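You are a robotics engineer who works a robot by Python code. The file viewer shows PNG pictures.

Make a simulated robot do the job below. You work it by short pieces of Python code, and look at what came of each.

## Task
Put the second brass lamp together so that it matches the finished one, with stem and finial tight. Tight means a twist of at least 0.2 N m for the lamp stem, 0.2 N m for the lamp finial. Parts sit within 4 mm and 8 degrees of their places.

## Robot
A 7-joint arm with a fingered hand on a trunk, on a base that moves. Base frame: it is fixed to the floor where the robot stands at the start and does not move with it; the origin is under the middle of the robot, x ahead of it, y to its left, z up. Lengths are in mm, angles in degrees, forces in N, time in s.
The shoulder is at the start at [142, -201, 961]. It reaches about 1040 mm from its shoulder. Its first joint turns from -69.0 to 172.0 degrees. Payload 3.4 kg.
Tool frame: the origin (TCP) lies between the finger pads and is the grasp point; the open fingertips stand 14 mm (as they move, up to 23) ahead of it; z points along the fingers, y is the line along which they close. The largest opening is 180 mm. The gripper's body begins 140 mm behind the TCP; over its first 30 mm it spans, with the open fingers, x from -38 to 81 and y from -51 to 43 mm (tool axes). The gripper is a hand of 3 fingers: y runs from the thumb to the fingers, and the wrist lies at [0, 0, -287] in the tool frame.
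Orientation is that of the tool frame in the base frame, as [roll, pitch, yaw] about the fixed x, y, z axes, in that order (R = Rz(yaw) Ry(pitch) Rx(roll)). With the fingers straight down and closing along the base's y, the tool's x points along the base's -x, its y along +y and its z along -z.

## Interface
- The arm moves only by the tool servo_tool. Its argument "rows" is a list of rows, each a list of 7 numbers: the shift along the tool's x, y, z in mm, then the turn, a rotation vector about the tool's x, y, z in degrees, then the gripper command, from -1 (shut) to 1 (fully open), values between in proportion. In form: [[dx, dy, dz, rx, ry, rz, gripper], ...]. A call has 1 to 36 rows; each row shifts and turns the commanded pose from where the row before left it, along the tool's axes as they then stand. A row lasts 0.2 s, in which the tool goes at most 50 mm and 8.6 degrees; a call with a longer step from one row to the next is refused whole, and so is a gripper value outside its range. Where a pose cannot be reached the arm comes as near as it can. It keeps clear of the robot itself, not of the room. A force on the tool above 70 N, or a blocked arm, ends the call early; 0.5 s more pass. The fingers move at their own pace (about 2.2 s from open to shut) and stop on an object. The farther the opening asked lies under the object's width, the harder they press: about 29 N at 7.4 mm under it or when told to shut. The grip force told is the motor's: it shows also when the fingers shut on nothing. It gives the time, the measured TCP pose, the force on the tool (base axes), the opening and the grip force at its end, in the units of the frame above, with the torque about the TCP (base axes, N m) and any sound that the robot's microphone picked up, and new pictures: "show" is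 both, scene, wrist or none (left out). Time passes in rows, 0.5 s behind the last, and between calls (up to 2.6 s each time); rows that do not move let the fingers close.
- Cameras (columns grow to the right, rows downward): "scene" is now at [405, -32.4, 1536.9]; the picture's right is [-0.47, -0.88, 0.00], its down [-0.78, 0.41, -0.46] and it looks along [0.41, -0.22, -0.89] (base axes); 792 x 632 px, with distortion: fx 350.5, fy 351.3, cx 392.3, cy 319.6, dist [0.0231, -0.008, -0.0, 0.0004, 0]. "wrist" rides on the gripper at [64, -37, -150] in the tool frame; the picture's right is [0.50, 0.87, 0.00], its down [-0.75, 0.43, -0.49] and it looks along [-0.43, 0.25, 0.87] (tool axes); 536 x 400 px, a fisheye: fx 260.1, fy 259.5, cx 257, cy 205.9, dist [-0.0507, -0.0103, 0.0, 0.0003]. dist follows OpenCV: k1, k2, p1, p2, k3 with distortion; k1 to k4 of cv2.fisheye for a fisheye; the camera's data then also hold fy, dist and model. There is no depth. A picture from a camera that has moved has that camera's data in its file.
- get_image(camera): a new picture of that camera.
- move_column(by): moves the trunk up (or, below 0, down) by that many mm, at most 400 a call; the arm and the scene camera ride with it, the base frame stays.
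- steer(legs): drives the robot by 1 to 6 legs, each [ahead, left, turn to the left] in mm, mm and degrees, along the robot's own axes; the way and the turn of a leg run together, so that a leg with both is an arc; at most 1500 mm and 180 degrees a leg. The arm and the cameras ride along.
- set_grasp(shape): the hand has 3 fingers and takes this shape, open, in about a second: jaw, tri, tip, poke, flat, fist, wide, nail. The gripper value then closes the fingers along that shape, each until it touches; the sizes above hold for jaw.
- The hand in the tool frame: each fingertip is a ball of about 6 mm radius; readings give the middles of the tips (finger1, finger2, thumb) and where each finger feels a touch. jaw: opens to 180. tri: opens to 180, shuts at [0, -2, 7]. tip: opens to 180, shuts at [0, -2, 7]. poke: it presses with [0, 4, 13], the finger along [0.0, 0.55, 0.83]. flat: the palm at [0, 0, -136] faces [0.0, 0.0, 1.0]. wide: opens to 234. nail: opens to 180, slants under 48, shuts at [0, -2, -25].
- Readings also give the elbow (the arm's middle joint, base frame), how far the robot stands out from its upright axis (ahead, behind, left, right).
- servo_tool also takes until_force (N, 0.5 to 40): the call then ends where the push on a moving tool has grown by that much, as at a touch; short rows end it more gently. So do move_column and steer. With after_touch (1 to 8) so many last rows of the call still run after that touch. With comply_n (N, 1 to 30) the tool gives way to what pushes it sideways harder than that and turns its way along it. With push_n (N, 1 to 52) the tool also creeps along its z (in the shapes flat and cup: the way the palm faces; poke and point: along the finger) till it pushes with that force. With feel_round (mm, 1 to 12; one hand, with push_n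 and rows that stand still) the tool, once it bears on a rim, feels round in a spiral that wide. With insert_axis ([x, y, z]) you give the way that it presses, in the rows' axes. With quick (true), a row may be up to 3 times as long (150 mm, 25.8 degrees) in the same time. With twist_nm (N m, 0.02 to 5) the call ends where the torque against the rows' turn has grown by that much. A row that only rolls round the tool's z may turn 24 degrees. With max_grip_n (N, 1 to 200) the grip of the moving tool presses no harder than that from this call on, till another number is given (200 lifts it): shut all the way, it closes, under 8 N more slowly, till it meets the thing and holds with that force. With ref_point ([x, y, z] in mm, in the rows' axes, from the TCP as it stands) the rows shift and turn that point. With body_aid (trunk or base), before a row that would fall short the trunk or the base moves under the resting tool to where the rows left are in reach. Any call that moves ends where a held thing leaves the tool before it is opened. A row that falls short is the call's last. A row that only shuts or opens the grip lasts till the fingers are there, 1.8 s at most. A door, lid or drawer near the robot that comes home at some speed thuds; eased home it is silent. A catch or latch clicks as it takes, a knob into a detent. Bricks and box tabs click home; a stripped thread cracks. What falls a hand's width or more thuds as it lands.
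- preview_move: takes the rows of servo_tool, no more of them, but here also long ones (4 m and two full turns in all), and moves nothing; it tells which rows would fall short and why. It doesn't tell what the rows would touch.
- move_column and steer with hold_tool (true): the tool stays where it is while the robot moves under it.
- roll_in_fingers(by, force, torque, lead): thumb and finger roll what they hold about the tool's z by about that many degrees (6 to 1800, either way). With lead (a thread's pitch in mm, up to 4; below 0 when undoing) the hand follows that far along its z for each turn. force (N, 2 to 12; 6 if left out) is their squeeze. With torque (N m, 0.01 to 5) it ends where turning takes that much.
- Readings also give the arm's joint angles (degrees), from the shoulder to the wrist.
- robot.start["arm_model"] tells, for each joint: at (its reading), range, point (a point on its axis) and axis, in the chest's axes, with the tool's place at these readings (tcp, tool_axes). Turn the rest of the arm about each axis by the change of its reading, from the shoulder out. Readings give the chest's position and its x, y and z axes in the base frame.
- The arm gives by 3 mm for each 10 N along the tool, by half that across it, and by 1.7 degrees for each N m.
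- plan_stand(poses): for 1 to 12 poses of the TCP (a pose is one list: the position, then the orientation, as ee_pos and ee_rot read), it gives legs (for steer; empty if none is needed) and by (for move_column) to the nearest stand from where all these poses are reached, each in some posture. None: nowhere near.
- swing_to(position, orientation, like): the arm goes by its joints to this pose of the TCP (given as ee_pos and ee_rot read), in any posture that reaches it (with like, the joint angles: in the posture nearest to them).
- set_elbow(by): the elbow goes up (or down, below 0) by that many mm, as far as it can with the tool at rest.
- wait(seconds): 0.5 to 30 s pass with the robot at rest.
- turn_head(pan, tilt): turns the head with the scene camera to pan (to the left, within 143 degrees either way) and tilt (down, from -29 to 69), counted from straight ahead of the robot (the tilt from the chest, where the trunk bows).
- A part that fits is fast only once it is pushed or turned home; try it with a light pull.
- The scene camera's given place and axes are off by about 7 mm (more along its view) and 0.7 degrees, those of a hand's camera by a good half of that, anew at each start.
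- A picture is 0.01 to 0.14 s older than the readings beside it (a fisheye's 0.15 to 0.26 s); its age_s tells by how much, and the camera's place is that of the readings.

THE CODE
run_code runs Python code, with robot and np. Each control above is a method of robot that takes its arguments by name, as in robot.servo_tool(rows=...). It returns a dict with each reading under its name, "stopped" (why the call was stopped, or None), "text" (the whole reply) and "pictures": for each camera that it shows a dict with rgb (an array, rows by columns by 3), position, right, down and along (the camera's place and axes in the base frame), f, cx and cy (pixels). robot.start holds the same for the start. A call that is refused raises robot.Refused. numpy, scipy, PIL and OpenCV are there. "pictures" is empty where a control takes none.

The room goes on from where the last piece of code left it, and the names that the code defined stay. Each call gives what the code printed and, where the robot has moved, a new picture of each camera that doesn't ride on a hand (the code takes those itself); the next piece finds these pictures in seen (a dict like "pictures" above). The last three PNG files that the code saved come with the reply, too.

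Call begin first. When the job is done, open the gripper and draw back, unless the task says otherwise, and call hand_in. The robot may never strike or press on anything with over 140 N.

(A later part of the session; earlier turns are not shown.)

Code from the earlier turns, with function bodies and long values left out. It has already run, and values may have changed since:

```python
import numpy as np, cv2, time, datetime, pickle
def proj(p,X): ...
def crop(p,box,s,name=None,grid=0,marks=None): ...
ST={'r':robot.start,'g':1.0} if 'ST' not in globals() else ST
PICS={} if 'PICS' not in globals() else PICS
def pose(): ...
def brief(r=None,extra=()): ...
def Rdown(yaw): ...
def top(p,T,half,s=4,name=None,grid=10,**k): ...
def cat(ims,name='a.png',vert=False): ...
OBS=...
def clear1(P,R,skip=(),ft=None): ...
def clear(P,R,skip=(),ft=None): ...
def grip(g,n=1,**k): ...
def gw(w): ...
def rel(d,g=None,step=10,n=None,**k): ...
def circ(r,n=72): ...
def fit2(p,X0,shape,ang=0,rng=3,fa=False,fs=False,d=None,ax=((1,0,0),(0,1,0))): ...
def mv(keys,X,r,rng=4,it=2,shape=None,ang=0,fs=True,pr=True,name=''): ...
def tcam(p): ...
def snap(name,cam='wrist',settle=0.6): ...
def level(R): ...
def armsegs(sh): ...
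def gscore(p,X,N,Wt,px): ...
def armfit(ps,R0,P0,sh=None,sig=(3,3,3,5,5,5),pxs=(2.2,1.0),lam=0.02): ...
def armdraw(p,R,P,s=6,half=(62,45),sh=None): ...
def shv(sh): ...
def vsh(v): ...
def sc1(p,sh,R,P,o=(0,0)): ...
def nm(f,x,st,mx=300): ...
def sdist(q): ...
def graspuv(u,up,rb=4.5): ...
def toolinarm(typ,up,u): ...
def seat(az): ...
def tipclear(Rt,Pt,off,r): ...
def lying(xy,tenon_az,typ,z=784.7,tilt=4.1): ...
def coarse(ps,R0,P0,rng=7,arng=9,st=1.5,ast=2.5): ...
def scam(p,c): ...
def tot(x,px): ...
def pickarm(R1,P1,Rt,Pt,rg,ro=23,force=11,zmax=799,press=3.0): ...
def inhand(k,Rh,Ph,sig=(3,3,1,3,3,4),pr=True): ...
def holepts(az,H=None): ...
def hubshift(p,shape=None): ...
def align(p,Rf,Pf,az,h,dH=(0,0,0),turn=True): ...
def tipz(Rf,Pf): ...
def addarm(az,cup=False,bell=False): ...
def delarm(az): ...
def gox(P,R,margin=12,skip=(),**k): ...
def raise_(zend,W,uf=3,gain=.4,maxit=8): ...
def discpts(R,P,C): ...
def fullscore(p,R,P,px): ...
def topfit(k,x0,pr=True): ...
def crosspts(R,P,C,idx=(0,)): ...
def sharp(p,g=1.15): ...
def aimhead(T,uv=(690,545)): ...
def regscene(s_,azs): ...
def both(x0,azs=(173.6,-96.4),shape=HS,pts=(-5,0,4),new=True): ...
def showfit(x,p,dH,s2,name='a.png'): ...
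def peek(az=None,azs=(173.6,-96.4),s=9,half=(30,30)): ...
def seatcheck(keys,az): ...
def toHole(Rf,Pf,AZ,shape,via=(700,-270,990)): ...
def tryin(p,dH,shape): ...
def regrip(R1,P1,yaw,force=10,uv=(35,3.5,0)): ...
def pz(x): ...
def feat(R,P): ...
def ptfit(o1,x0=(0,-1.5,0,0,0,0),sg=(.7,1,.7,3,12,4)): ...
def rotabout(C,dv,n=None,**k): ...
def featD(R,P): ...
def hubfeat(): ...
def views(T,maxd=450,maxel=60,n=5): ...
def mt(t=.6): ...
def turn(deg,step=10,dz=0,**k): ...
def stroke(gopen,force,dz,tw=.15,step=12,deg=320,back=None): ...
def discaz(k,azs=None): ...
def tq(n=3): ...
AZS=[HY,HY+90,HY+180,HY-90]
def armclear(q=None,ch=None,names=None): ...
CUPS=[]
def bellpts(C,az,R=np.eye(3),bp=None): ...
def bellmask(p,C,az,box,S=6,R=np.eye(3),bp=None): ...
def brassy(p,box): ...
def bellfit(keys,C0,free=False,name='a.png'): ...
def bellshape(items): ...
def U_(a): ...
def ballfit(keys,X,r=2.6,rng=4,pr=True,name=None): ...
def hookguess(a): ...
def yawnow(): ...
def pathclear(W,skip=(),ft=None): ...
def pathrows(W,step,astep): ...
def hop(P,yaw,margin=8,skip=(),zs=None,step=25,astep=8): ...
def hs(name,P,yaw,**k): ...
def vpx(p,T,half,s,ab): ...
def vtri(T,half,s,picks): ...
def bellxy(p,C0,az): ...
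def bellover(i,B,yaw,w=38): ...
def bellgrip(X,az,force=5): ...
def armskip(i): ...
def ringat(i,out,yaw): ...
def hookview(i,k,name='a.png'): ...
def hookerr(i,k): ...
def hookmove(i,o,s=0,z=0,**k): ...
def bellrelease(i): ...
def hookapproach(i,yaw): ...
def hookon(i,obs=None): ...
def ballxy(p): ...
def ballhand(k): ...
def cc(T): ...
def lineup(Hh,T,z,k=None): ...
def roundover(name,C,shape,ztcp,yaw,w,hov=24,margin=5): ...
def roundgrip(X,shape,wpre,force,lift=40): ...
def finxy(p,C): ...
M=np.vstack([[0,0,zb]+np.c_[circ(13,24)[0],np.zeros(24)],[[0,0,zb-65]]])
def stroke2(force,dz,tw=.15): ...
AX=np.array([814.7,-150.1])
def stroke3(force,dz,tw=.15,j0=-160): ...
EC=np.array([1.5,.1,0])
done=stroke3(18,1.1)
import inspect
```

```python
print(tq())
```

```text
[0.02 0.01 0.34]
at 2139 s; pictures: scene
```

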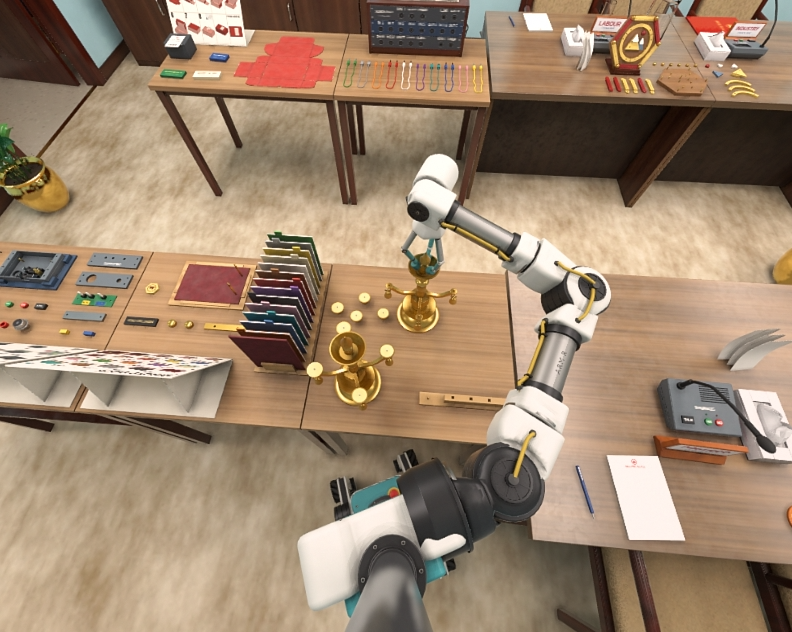

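```python
turn(-2.5,step=2.5); print(tq(2))
t=tq(1)[2]
if t>0.12: turn(-2,step=2); print(tq(2))
grip(gw(44),3); brief(extra=('touch','fingertips'))
p=snap('f0'); discaz('f0')
r=rel([0,0,45],step=5,until_force=4); brief(extra=('touch',))
p=snap('f1')
cat([sharp(PICS['f0']),sharp(PICS['f1'])],'a.png')
```

```text
[0.01 0.03 0.32]
[ 0.01 -0.01  0.31]
t 2146.0 pos [816.9, -149.3, 1077.8] rot [-179.6, 0.4, 9.0] F [0.0, -0.8, 0.4] T [-0.01, 0.0, -0.01] w 43.9 gf 0.0   ('touch', None) ('fingertips', [[24.1, 13.0, 7.1], [-25.1, 13.6, 7.4], [0.5, -27.4, 6.8]])
f0 [(-2.3, 100.3, 7.8, 1.0), (81.8, 102.5, 8.1, 1.0), (171.8, 101.2, 5.4, 1.0), (-97.2, 103.3, 6.1, 1.0)]
t 2149.0 pos [813.8, -150.6, 1120.5] rot [-179.5, 0.1, 8.6] F [0.1, 0.0, -0.6] T [0.02, 0.01, 0.0] w 43.9 gf 0.1   ('touch', None)
Traceback (most recent call last):
  File "code246", line 8, in <module>
    cat([sharp(PICS['f0']),sharp(PICS['f1'])],'a.png')
    ~~~^^^^^^^^^^^^^^^^^^^^^^^^^^^^^^^^^^^^^^^^^^^^^^^
AttributeError: 'dict' object has no attribute 'width'
at 2150 s; pictures: scene
```

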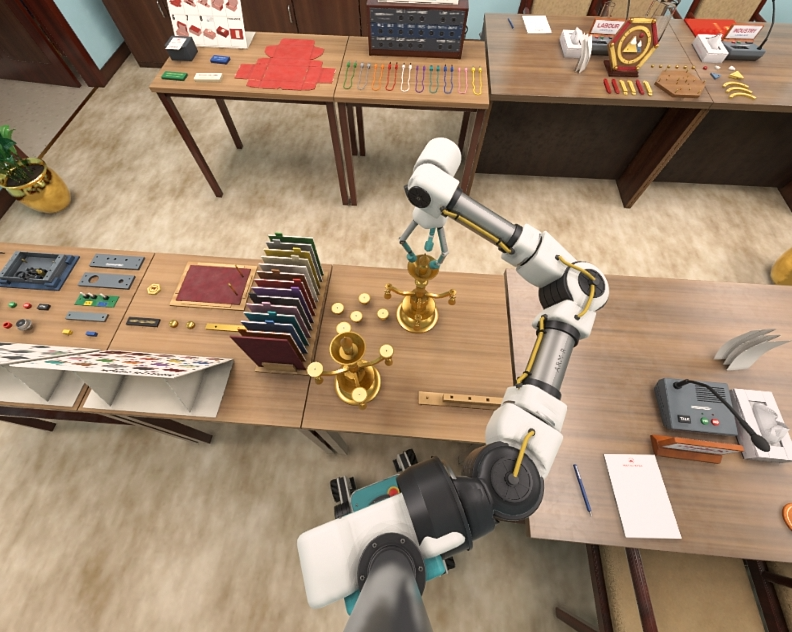

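```python
OBS['L2finial']=(814.7,-150.1,16,1060,1129)
discaz('f1')
cat([crop(sharp(PICS[k]),(100,60,420,380),2.4) for k in ('f0','f1')],'a.png')
print(ST['r']['text'])
print(list(PICS)[-30:])
```

```text
f1 [(-2.9, 100.0, 7.7, 1.0), (83.8, 95.7, 7.8, 1.0), (172.5, 101.0, 5.7, 0.5), (-101.3, 100.5, 7.8, 1.0)]
time_s: 2149.6
ee_pos: [813.8, -150.4, 1120.6]
ee_rot: [-179.5, 0.1, 8.6]
contact_force: [0.9, -0.5, 0.3]
mean force: [0.25, -0.1, -0.35]
ft_torque: [0.03, 0.01, 0.0]
width: 43.9
grasp_force: 0.0
shape: jaw
fingertips: [[24.1, 13.0, 7.1], [-25.1, 13.6, 7.4], [0.5, -27.4, 6.8]]
joint angles: [94.9, 53.2, -74.1, 98.0, 94.8, -108.0, 145.7]
elbow: [573.1, -408.4, 1297.1]
trunk travel left (down, up): [-379.0, 163.0]
robot x, y, heading: [153.4, -28.0, 18.7]
stands out: [682.0, 272.0, 267.0, 577.0]
chest position: [164.5, -33.5, 1273.0]
chest axes: [[0.9488, 0.3149, -0.0252], [-0.3148, 0.9491, 0.0049], [0.0254, 0.0032, 0.9997]]
head pan, tilt: [-19.9, 62.0]
['k3', 'k4', 'k5', 'k6', 'k7', 'k8', 'k9', 'b0', 'b1', 'b2', 'b3', 'n1', 'n2', 'n3', 'n4', 'n5', 'n6', 'u1', 'u2', 'u3', 'u6', 'u5', 'u4', 'h2', 'h3', 'h4', 'h5', 'h6', 'f0', 'f1']
at 2150 s; pictures: a.png
```

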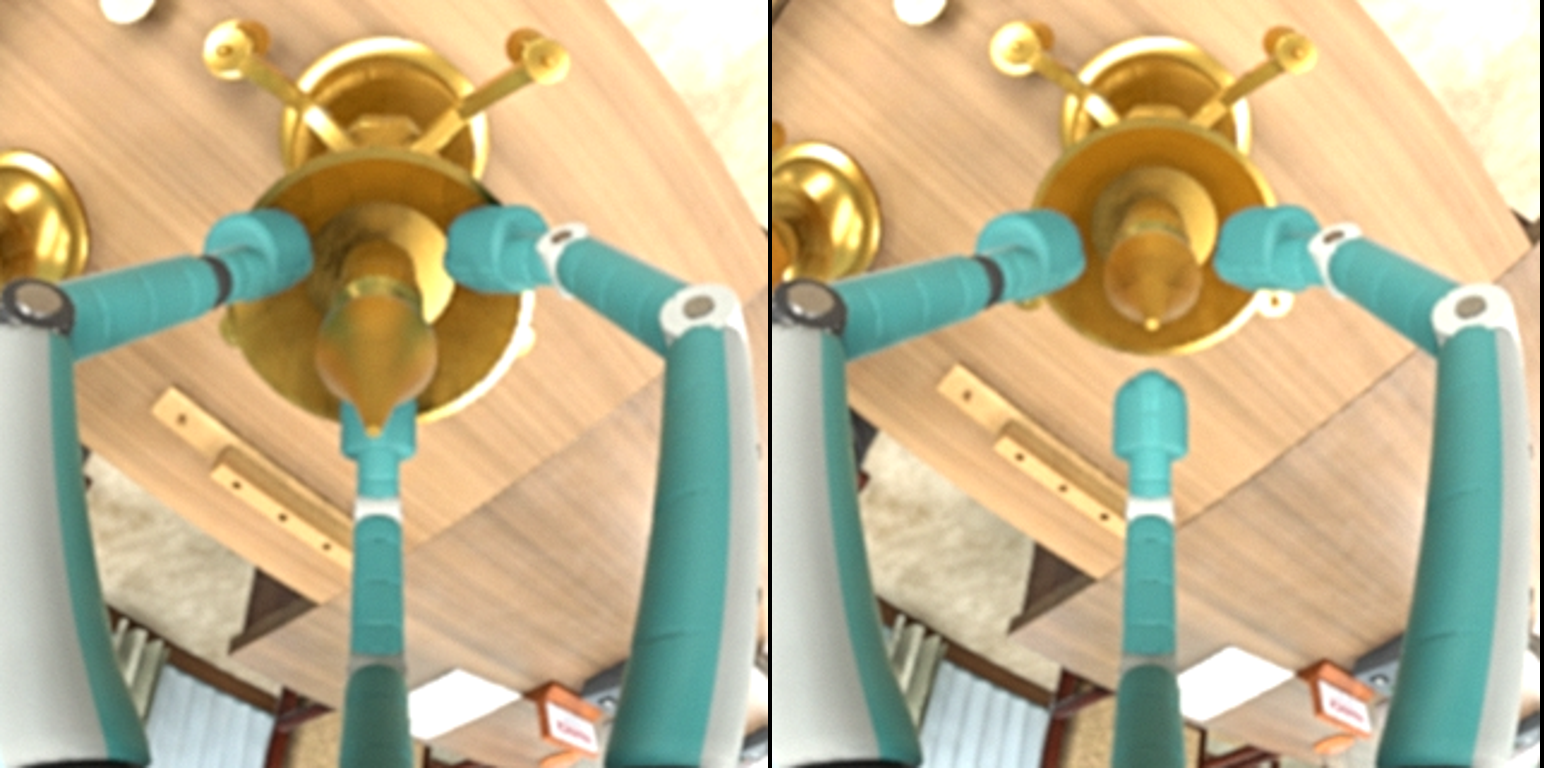

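```python
def discs(azs=None):
    out=[]
    for a in (azs or AZS):
        Ra,Pa=seat(a); out.append(Pa+Ra@[78.3,36.8,0])
    return out
DS=discs(); print(np.round(DS,1))
ims=[]
for k in ('h2','h6','f0','f1'):
    p=PICS[k]; print(k,p['tcp'][0])
    ims.append(top(p,[814,-150,949],130,s=2,grid=0,marks=DS))
cat([cat(ims[:2],'t1.png'),cat(ims[2:],'t2.png')],'a.png',vert=True) if False else None
cat(ims[:2],'a.png'); cat(ims[2:],'b.png')
```

```text
[[ 913.4 -162.8  947.8]
 [ 825.7  -50.9  947.8]
 [ 713.8 -138.6  947.8]
 [ 801.5 -250.5  947.8]]
h2 [ 925.   -166.72  909.08]
Traceback (most recent call last):
  File "code248", line 10, in <module>
    ims.append(top(p,[814,-150,949],130,s=2,grid=0,marks=DS))
               ~~~^^^^^^^^^^^^^^^^^^^^^^^^^^^^^^^^^^^^^^^^^^
TypeError: 'int' object is not subscriptable
at 2150 s; pictures: none, as the robot has not moved
```

```python
from PIL import Image, ImageDraw
def ov(p,box,s,rings=(),pts=()):
    im=crop(sharp(p),box,s).copy(); d=ImageDraw.Draw(im)
    for C,r in rings:
        a=np.linspace(0,2*np.pi,25); X=np.array(C)+np.c_[r*np.cos(a),r*np.sin(a),0*a]
        u=(proj(p,X)-[box[0],box[1]]+.5)*s
        for q in u: d.ellipse([q[0]-1,q[1]-1,q[0]+1,q[1]+1],fill=(255,0,0))
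    for X in pts:
        q=((proj(p,X)-[box[0],box[1]]+.5)*s)[0]; d.ellipse([q[0]-2,q[1]-2,q[0]+2,q[1]+2],fill=(0,0,255))
    return im
for k in ('h3','h4','h5','h6','f0','f1'): print(k,PICS[k]['tcp'][0])
cat([ov(PICS[k],(160,50,360,230),3.8,[(C,10.5) for C in DS]) for k in ('f0','f1')],'a.png')
```

```text
h3 [ 706.64 -135.94  908.37]
h4 [ 707.52 -136.79  906.14]
h5 [ 707.67 -136.42  905.27]
h6 [ 707.33 -136.85  980.66]
f0 [ 816.12 -149.2  1077.64]
f1 [ 813.64 -150.56 1120.46]
at 2150 s; pictures: a.png
```

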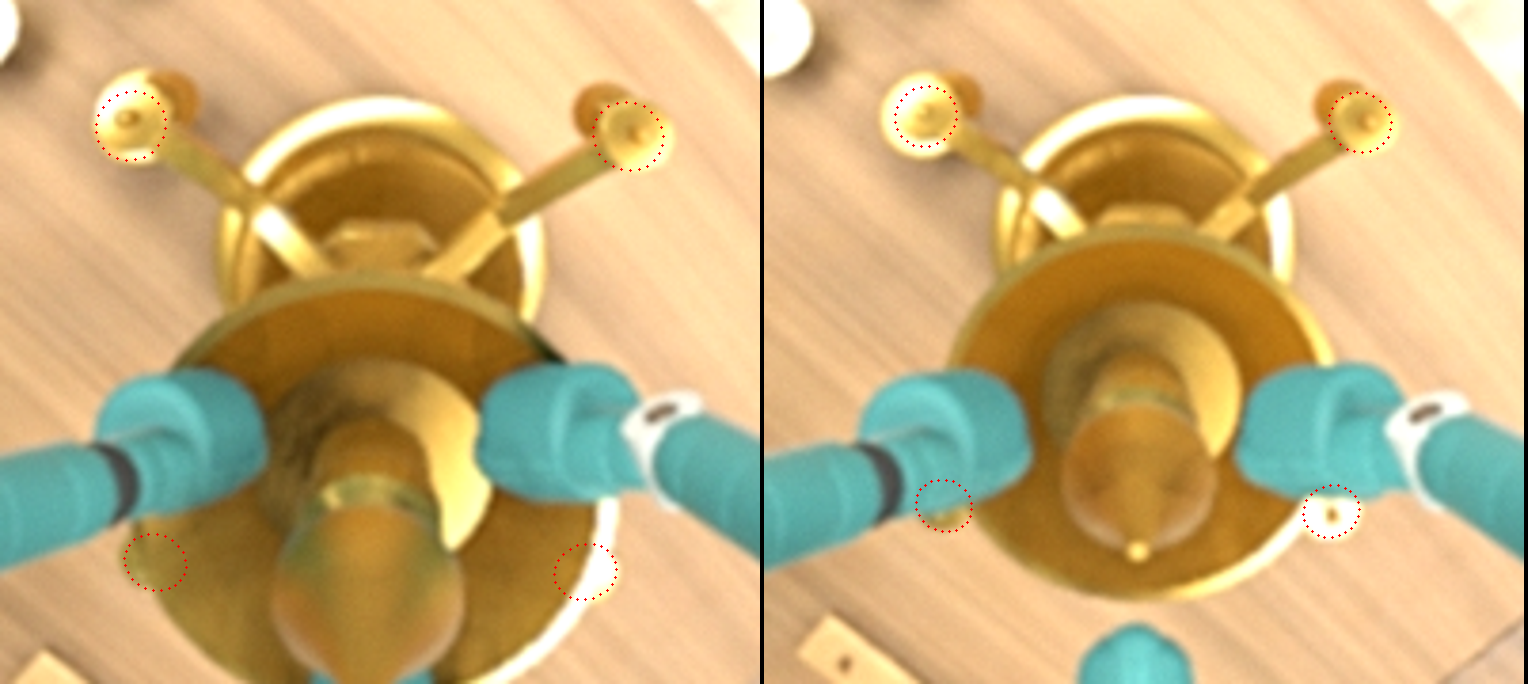

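```python
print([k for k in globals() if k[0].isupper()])
for z,r in ((1057,19),(1063,18),(1068,17.5)):
    try: print(mv(['f0','f1'],[814.7,-150.1,z],r,rng=3))
    except Exception as e: print(e)
print(mv(['f0','f1'],[814.7,-150.1,1066],44,rng=3))
cat([ov(PICS[k],(200,110,320,240),6,[([814.7,-150.1,1068],17.5),([814.7,-150.1,1066],44)]) for k in ('f0','f1')],'a.png')
```

```text
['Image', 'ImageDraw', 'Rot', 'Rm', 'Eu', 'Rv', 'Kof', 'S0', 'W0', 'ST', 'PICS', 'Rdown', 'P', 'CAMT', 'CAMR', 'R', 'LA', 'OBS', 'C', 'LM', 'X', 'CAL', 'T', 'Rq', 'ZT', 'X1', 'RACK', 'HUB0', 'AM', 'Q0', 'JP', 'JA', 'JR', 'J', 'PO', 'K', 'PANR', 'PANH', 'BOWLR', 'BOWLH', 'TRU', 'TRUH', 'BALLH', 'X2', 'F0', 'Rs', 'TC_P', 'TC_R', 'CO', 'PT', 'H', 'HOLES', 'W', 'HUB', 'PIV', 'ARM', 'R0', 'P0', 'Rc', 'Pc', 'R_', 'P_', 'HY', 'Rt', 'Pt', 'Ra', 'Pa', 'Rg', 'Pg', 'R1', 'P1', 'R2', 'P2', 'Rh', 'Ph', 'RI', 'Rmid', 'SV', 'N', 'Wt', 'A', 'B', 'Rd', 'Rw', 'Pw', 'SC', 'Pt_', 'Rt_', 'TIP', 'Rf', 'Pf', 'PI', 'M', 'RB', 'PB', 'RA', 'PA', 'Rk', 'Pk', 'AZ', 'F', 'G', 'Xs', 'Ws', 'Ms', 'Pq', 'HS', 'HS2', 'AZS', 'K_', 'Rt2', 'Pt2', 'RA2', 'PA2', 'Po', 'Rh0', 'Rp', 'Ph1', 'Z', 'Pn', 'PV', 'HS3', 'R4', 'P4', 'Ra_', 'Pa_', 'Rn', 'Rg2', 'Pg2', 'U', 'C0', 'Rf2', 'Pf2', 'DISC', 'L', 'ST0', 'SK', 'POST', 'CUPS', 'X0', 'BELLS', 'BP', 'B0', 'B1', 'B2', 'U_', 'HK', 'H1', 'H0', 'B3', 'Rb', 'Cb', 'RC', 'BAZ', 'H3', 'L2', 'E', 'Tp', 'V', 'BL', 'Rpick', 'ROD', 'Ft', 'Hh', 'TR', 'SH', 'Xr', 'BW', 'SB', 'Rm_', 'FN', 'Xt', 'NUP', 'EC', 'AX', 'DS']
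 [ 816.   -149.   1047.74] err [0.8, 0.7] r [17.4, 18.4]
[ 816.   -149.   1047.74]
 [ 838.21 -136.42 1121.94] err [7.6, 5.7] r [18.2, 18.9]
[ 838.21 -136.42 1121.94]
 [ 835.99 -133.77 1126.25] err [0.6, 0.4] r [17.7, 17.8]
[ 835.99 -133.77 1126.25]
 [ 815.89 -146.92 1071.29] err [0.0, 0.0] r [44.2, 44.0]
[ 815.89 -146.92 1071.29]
at 2150 s; pictures: a.png
```

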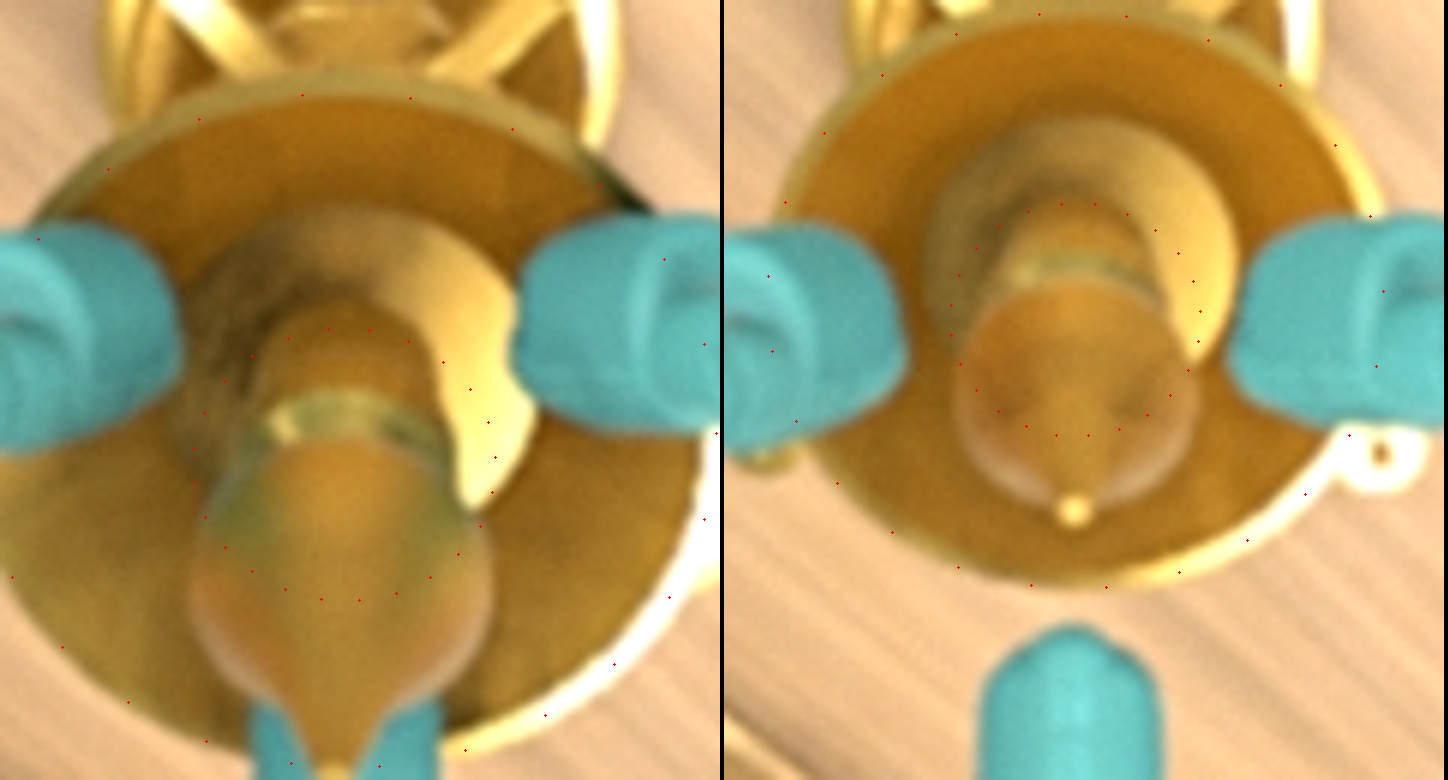

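```python
r=rel([0,0,45],step=9,until_force=4); brief(extra=('joint angles',))
P,R=pose(); print(clear1(P,R), armclear())
p=snap('f2')
# free move sideways at this height toward the cups
print(clear(np.array([840,20,1165.]),Rdown(10)))
cat([crop(sharp(PICS['f2']),(100,40,420,360),2.6)],'a.png')
```

```text
t 2152.3 pos [813.8, -150.0, 1166.9] rot [-179.5, 0.1, 8.6] F [-0.3, 1.3, -0.1] T [-0.04, -0.01, -0.01] w 43.9 gf 0.1   ('joint angles', [105.8, 52.1, -82.6, 94.6, 100.7, -107.7, 144.7])
(23.9, 'L2finial') (247.6, 'L2finial')
(20.6, 'L2finial')
at 2153 s; pictures: scene, a.png
```

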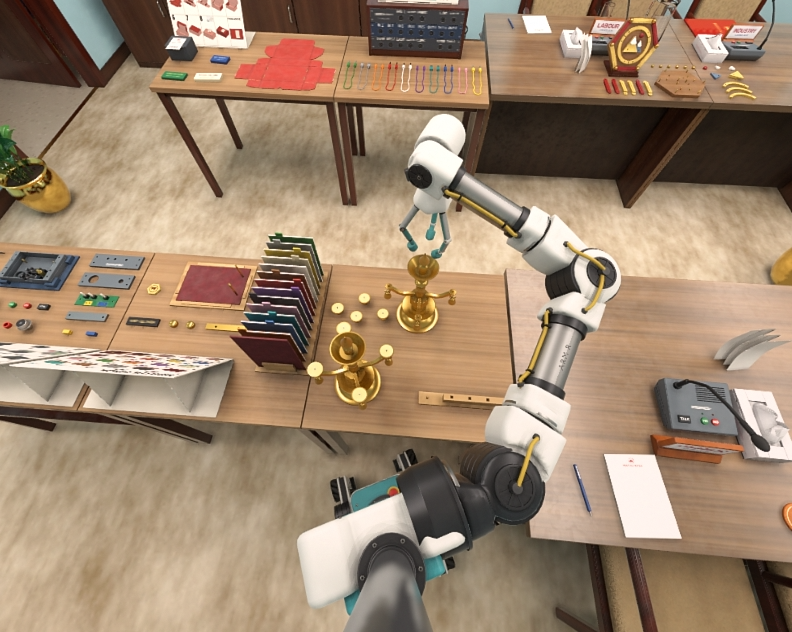

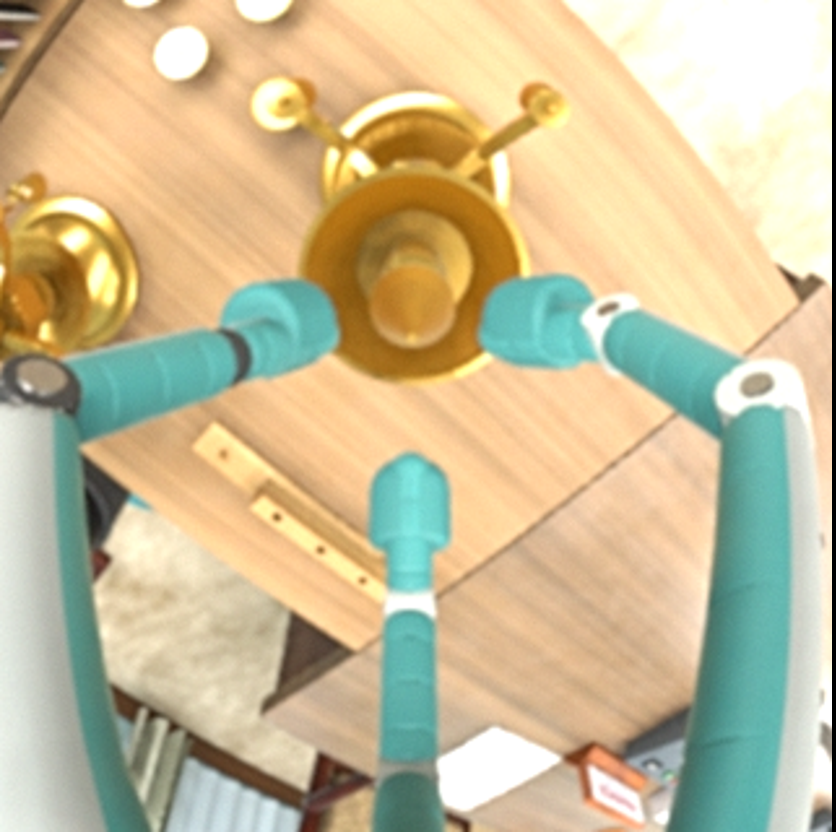

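```python
grip(gw(56),2); brief(extra=('fingertips',))
for i in range(4):
    C=CUPS[i]; print('cup',i,[(y,)+clear1([C[0],C[1],808],Rdown(y),skip=('cup%d'%i,)) for y in range(0,121,15)])
for i,a in enumerate(AZS):
    C=DS[i]; print('arm',a,[(y,)+clear1([C[0],C[1],980],Rdown(y),skip=armskip(i)) for y in [(a+30)%360,(a-90)%360,(a+150)%360]])
```

```text
t 2153.6 pos [813.8, -149.9, 1167.0] rot [-179.5, 0.1, 8.6] F [-0.6, 0.4, 0.6] T [-0.03, -0.02, 0.0] w 55.9 gf 0.1   ('fingertips', [[29.9, 17.0, 6.6], [-29.4, 16.7, 7.4], [-0.7, -33.8, 7.0]])
cup 0 [(0, -14.5, 'folders2'), (15, -12.8, 'folders2'), (30, -19.7, 'folders2'), (45, -33.6, 'folders2'), (60, -40.6, 'folders2'), (75, -38.6, 'folders2'), (90, -28.3, 'folders2'), (105, -12.0, 'folders2'), (120, -14.8, 'folders2')]
cup 1 [(0, 18.7, 'cup3'), (15, 12.4, 'hung1'), (30, 2.8, 'hung1'), (45, 7.9, 'hung1'), (60, 2.8, 'cup2'), (75, 2.3, 'cup2'), (90, 7.2, 'cup2'), (105, 15.7, 'cup2'), (120, 18.3, 'cup3')]
cup 2 [(0, 2.4, 'cup1'), (15, 1.6, 'cup1'), (30, 6.5, 'cup1'), (45, 15.0, 'cup1'), (60, 11.2, 'cup0'), (75, 3.2, 'cup0'), (90, -0.6, 'cup0'), (105, 1.4, 'cup0'), (120, 3.1, 'cup1')]
cup 3 [(0, -22.3, 'arm83_8'), (15, -22.3, 'arm83_8'), (30, -22.3, 'arm83_8'), (45, -22.3, 'arm83_8'), (60, -22.3, 'arm83_8'), (75, -22.3, 'arm83_8'), (90, -22.3, 'arm83_8'), (105, -22.3, 'arm83_8'), (120, -22.3, 'arm83_8')]
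arm -6.9 [(23.1, 31.2, 'L2bowl'), (263.1, 31.2, 'L2bowl'), (143.1, -14.7, 'L2finial')]
arm 83.1 [(113.1, 31.3, 'L2bowl'), (353.1, 31.3, 'L2bowl'), (233.1, -14.5, 'L2finial')]
arm 173.1 [(203.1, 33.2, 'L2bowl'), (83.1, 33.2, 'L2bowl'), (323.1, -13.5, 'L2finial')]
arm -96.9 [(293.1, 32.7, 'L2bowl'), (173.1, 32.7, 'L2bowl'), (53.099999999999994, -13.7, 'L2finial')]
at 2154 s; pictures: scene
```

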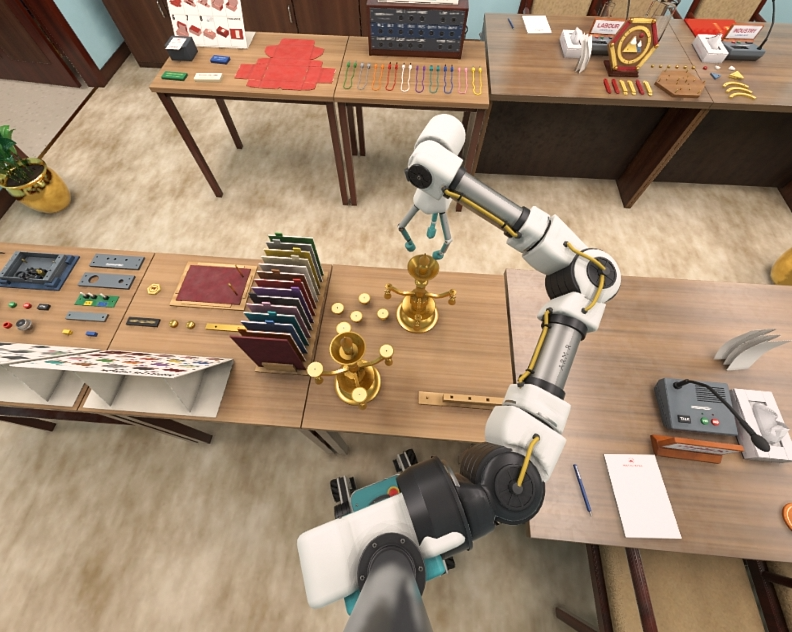

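```python
C=CUPS[1]
gox([C[0],C[1],1167],Rdown(8)); brief(extra=('joint angles','elbow')); print(armclear())
for z in (1080,1000):
    gox([C[0],C[1],z],Rdown(8)); brief(extra=('joint angles','elbow','chest position')); print(armclear())
p=snap('c0')
cat([crop(sharp(p),(0,0,536,400),2.4)],'a.png')
```

```text
t 2155.7 pos [872.0, 37.5, 1164.3] rot [-179.9, 0.2, 7.9] F [-0.8, 0.3, 0.5] T [0.03, 0.04, -0.02] w 56.0 gf 0.0   ('joint angles', [108.1, 22.8, -89.9, 64.0, 101.0, -102.7, 142.7]) ('elbow', [612.3, -216.1, 1373.4])
(227.6, 'L2finial')
t 2156.9 pos [871.1, 38.3, 1082.2] rot [179.8, 0.0, 8.0] F [0.0, -0.5, -0.7] T [0.03, 0.03, 0.01] w 56.0 gf 0.1   ('joint angles', [101.4, 25.9, -90.8, 71.1, 97.0, -96.4, 145.8]) ('elbow', [623.2, -232.3, 1326.6]) ('chest position', [164.3, -31.0, 1267.4])
(170.8, 'L2finial')
t 2158.0 pos [872.3, 35.4, 998.7] rot [179.8, 0.1, 8.0] F [0.0, -0.2, 0.9] T [-0.01, 0.01, 0.01] w 56.0 gf 0.1   ('joint angles', [94.6, 27.2, -91.9, 73.5, 92.5, -90.5, 146.6]) ('elbow', [624.9, -239.4, 1285.6]) ('chest position', [164.7, -30.9, 1267.4])
(110.5, 'L2finial')
at 2159 s; pictures: scene, a.png
```

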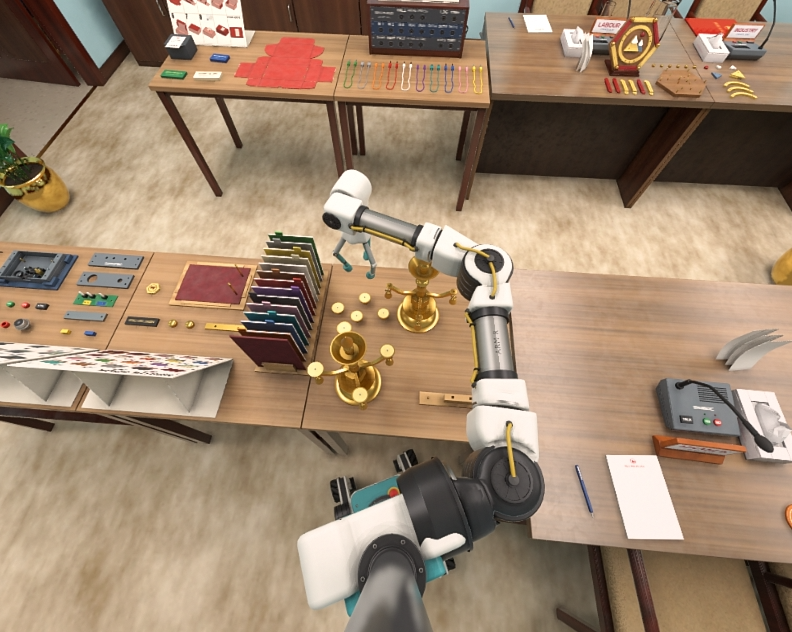

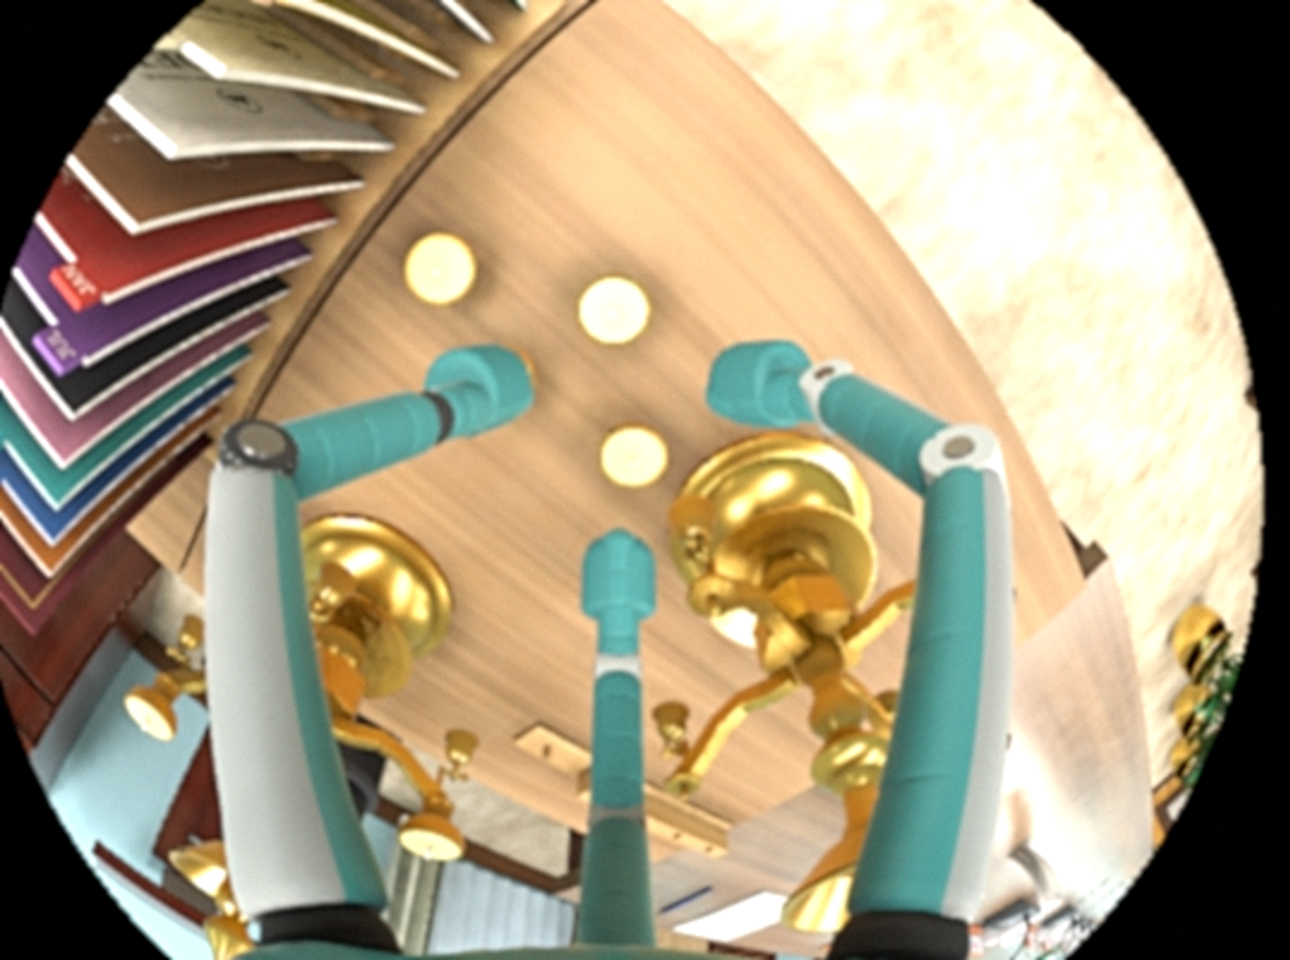

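```python
C=CUPS[1]
for z in (920,870,836):
    gox([C[0],C[1],z],Rdown(5),skip=('cup1',),margin=8); brief(extra=('joint angles','elbow')); ac=armclear(); print(ac)
    if ac[0]<35: break
level(Rdown(5))
p=snap('t'); X=fit2(p,[C[0],C[1],808],circ(20.5),rng=3.5); print(X)
print(mv(['c0','t'],[C[0],C[1],808],20.5,rng=3))
cat([ov(p,(170,110,350,290),5,[(X[0],20.5)])],'a.png')
```

```text
t 2159.7 pos [873.9, 37.6, 919.0] rot [179.8, -0.1, 5.0] F [-0.2, 0.1, 0.5] T [0.01, 0.01, 0.03] w 56.0 gf 0.1   ('joint angles', [87.9, 26.5, -93.0, 72.5, 87.9, -84.8, 149.5]) ('elbow', [625.9, -233.0, 1243.1])
(56.8, 'L2finial')
t 2160.8 pos [870.8, 37.9, 872.5] rot [179.9, -0.1, 5.0] F [0.1, 0.0, -0.9] T [-0.01, -0.02, 0.0] w 56.0 gf 0.0   ('joint angles', [84.8, 26.3, -93.5, 72.2, 85.6, -81.9, 149.7]) ('elbow', [623.9, -233.1, 1213.4])
(28.3, 'L2finial')
(array([871.61,  35.42, 808.  ]), np.float64(0.0), np.float64(0.0), np.float64(7.524339629544152), np.float64(1.0))
 [871.37  37.9  809.49] err [0.4, 0.6] r [18.7, 18.6]
[871.37  37.9  809.49]
at 2162 s; pictures: scene, a.png
```

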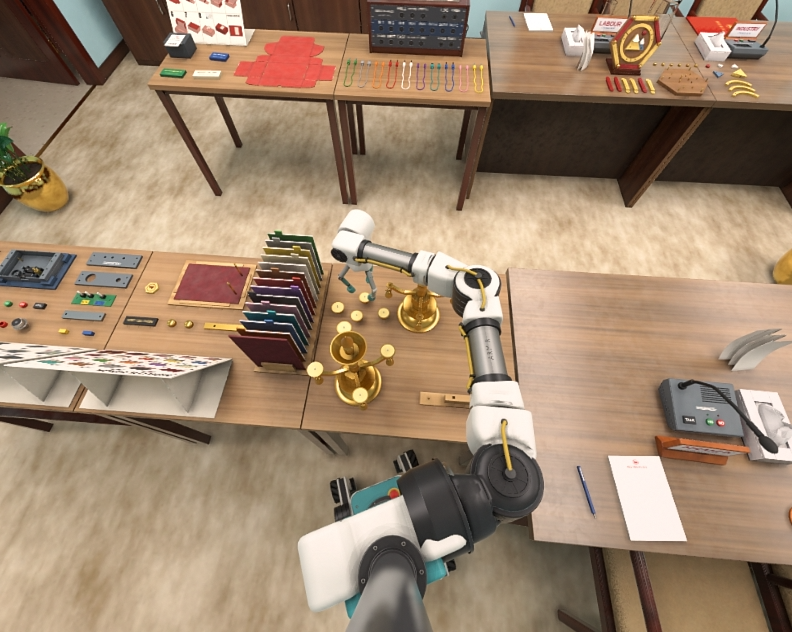

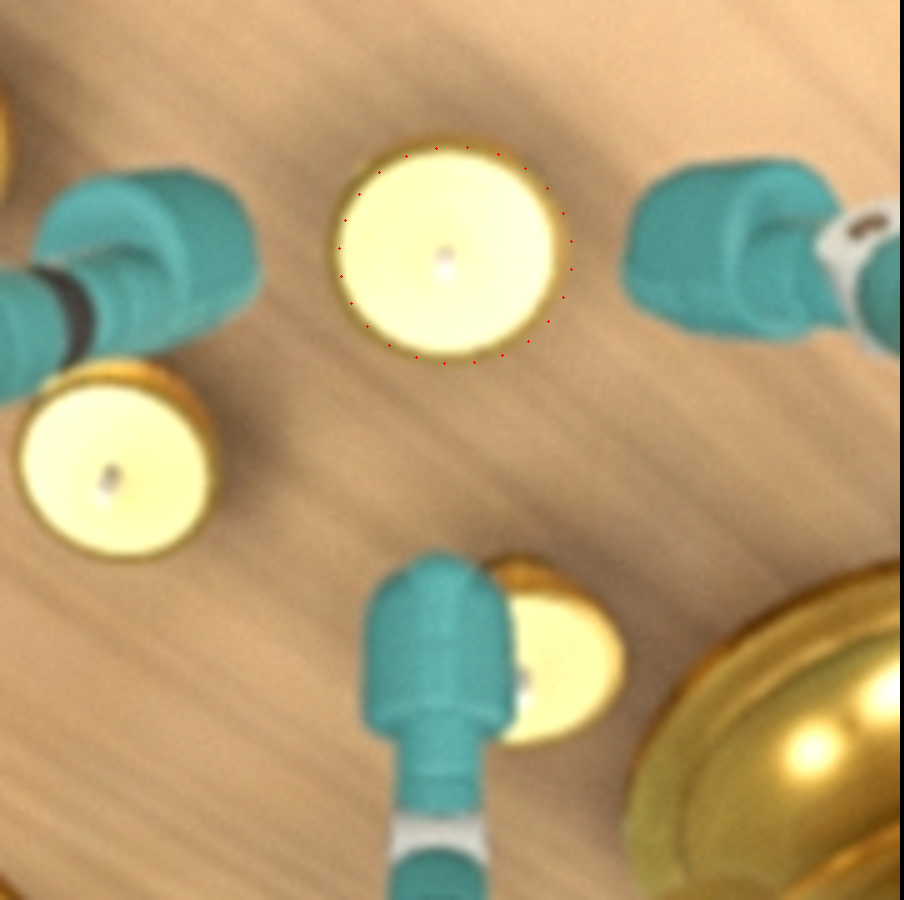

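```python
def upd(r):
    ST['r']=r; return r
print(ST.keys())
r=robot.set_elbow(by=70); print(r['text'])
ST['r']=r; print(armclear())
```

```text
dict_keys(['r', 'g'])
time_s: 2163.2
ee_pos: [870.1, 37.7, 871.0]
ee_rot: [-179.5, 0.2, 5.0]
contact_force: [-0.4, -0.7, 0.1]
ft_torque: [0.0, 0.01, -0.04]
width: 56.0
grasp_force: 0.1
shape: jaw
fingertips: [[29.5, 18.9, 7.1], [-30.0, 16.8, 8.0], [-0.7, -33.8, 7.0]]
joint angles: [96.7, 22.6, -116.7, 70.5, 103.8, -68.4, 147.4]
elbow: [626.6, -211.6, 1283.9]
trunk travel left (down, up): [-365.0, 177.0]
robot x, y, heading: [153.3, -28.0, 18.6]
stands out: [799.0, 272.0, 267.0, 413.0]
chest position: [165.3, -30.2, 1265.6]
chest axes: [[0.9487, 0.3147, -0.0293], [-0.3148, 0.9492, 0.0033], [0.0288, 0.006, 0.9996]]
head pan, tilt: [-19.9, 62.0]
(52.8, 'L2finial')
at 2163 s; pictures: scene
```

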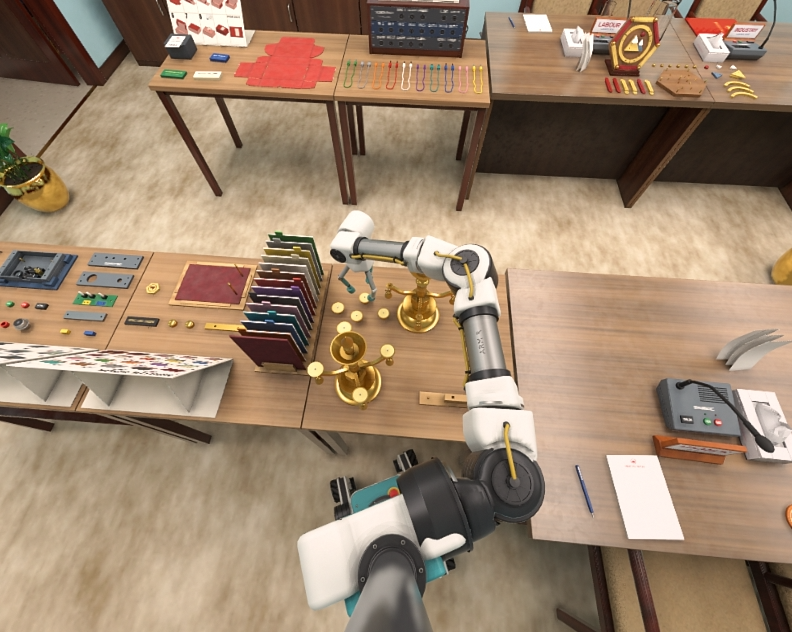

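```python
def elbow(by):
    r=robot.set_elbow(by=by); ST['r']=r; brief(extra=('joint angles','elbow')); print(armclear())
elbow(70)
C=np.array([871.4,37.9,809])
gox([C[0],C[1],836],Rdown(5),skip=('cup1',),margin=8); brief(extra=('joint angles','elbow')); print(armclear())
level(Rdown(5))
WAX=circ(18.7)
p=snap('t'); X=fit2(p,C,WAX,rng=3.5); print(X, p['tcp'][0])
cat([ov(p,(170,110,350,290),5,[(X[0],18.7)])],'a.png')
```

```text
t 2164.4 pos [870.6, 39.2, 871.1] rot [-179.5, 0.2, 5.1] F [0.0, 0.1, 0.4] T [0.0, -0.01, 0.02] w 56.0 gf 0.0   ('joint angles', [96.6, 22.6, -116.7, 70.5, 103.7, -68.4, 147.5]) ('elbow', [626.6, -211.6, 1283.9])
(52.3, 'L2finial')
t 2165.4 pos [872.5, 36.5, 836.1] rot [180.0, 0.0, 5.1] F [-0.1, -0.4, 1.1] T [0.02, -0.03, 0.02] w 56.0 gf 0.0   ('joint angles', [93.3, 21.7, -117.0, 68.5, 101.7, -66.4, 147.3]) ('elbow', [625.6, -208.8, 1262.2])
(35.8, 'L2finial')
(array([871.72,  38.19, 809.  ]), np.float64(0.0), np.float64(0.0), np.float64(10.887207984924316), np.float64(1.0)) [872.24  37.44 836.15]
at 2166 s; pictures: scene, a.png
```

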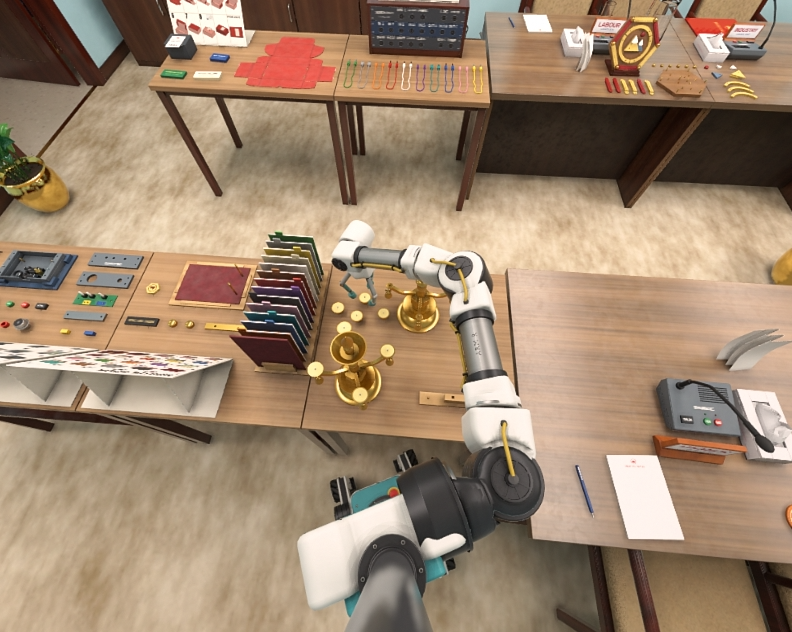

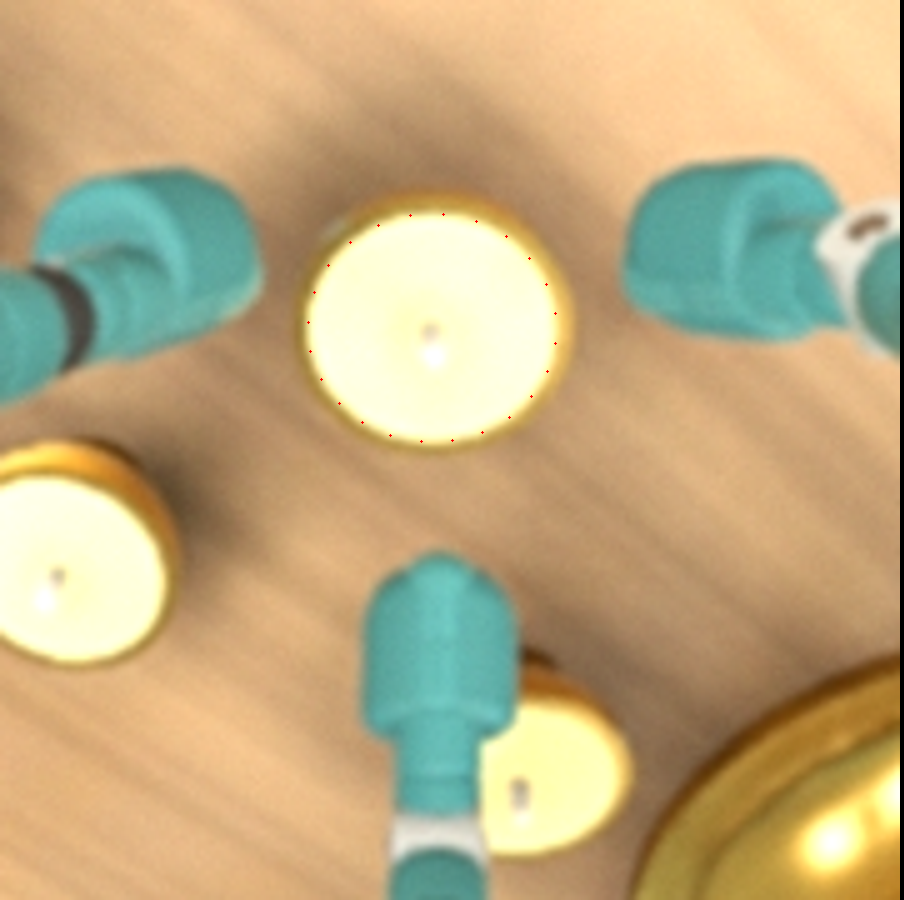

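```python
r=robot.move_column(by=80,hold_tool=True); ST['r']=r; brief(extra=('joint angles','elbow','chest position')); print(armclear())
elbow(60)
```

```text
t 2168.4 pos [871.7, 37.1, 835.5] rot [179.9, 0.0, 5.1] F [-0.2, -0.3, -0.8] T [-0.01, -0.04, 0.02] w 56.0 gf 0.1   ('joint angles', [83.8, 16.8, -117.6, 57.5, 100.9, -61.9, 142.9]) ('elbow', [613.5, -176.1, 1289.5]) ('chest position', [160.4, -31.5, 1344.3])
(52.0, 'L2finial')
t 2169.9 pos [871.6, 37.4, 835.5] rot [180.0, 0.0, 5.1] F [0.0, 0.6, -0.2] T [0.03, 0.01, -0.01] w 56.0 gf 0.1   ('joint angles', [91.5, 6.4, -144.9, 52.7, 131.2, -50.4, 133.6]) ('elbow', [607.7, -117.4, 1337.7])
(79.0, 'L2finial')
at 2170 s; pictures: scene
```

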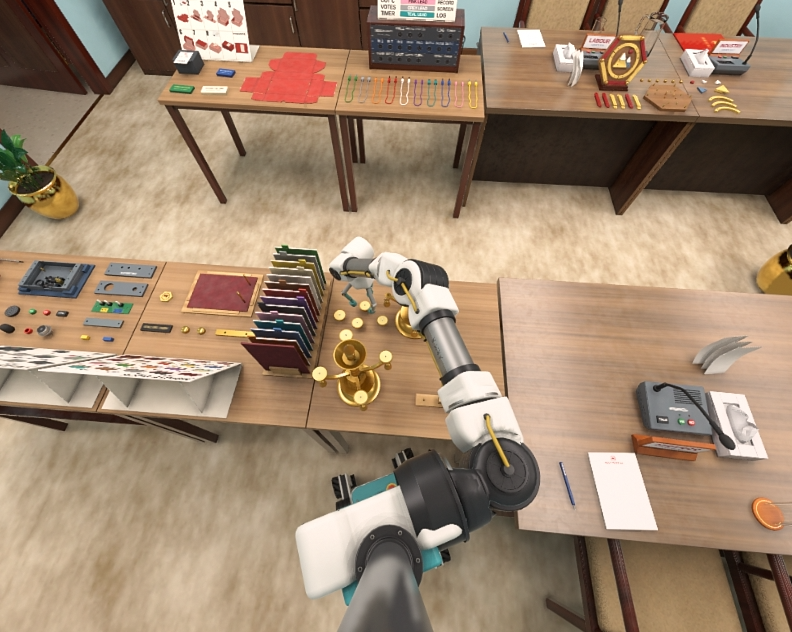

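```python
def cupdown(i,C,ztcp=808):
    p=snap('t'); P,R=p['tcp']; X=fit2(p,C,WAX,rng=3.5)[0]; c=clear1([X[0],X[1],ztcp],R,skip=('cup%d'%i,)); print('top',X,'d',X-P,c,armclear())
    if c[0]<4: raise Exception('close')
    rel([*(X-P)[:2],0],n=1); r=rel([0,0,ztcp-P[2]],step=3,until_force=2.2); brief(extra=('touch','joint angles')); print(armclear())
    if r['stopped']: raise Exception('stop')
    p=snap('g0'); P,R=p['tcp']; X=fit2(p,X,WAX,rng=3)[0]; print('X',X,'in tool',R.T@(X-P)); return X
X=cupdown(1,[871.7,38.2,809.3])
cat([ov(PICS['g0'],(170,110,350,290),5,[(X,18.7)])],'a.png')
```

```text
top [871.38  38.29 809.3 ] d [ -0.64   0.51 -26.57] (17.1, 'cup3') (79.0, 'L2finial')
t 2173.8 pos [871.2, 36.4, 808.0] rot [179.9, 0.0, 5.1] F [-0.8, 0.4, 0.0] T [-0.02, 0.02, -0.02] w 56.0 gf 0.1   ('touch', None) ('joint angles', [82.4, 11.9, -125.9, 50.5, 109.4, -56.6, 138.6])
(54.1, 'L2finial')
X [872.18  37.88 809.3 ] in tool [ 0.04 -1.   -1.53]
at 2174 s; pictures: scene, a.png
```

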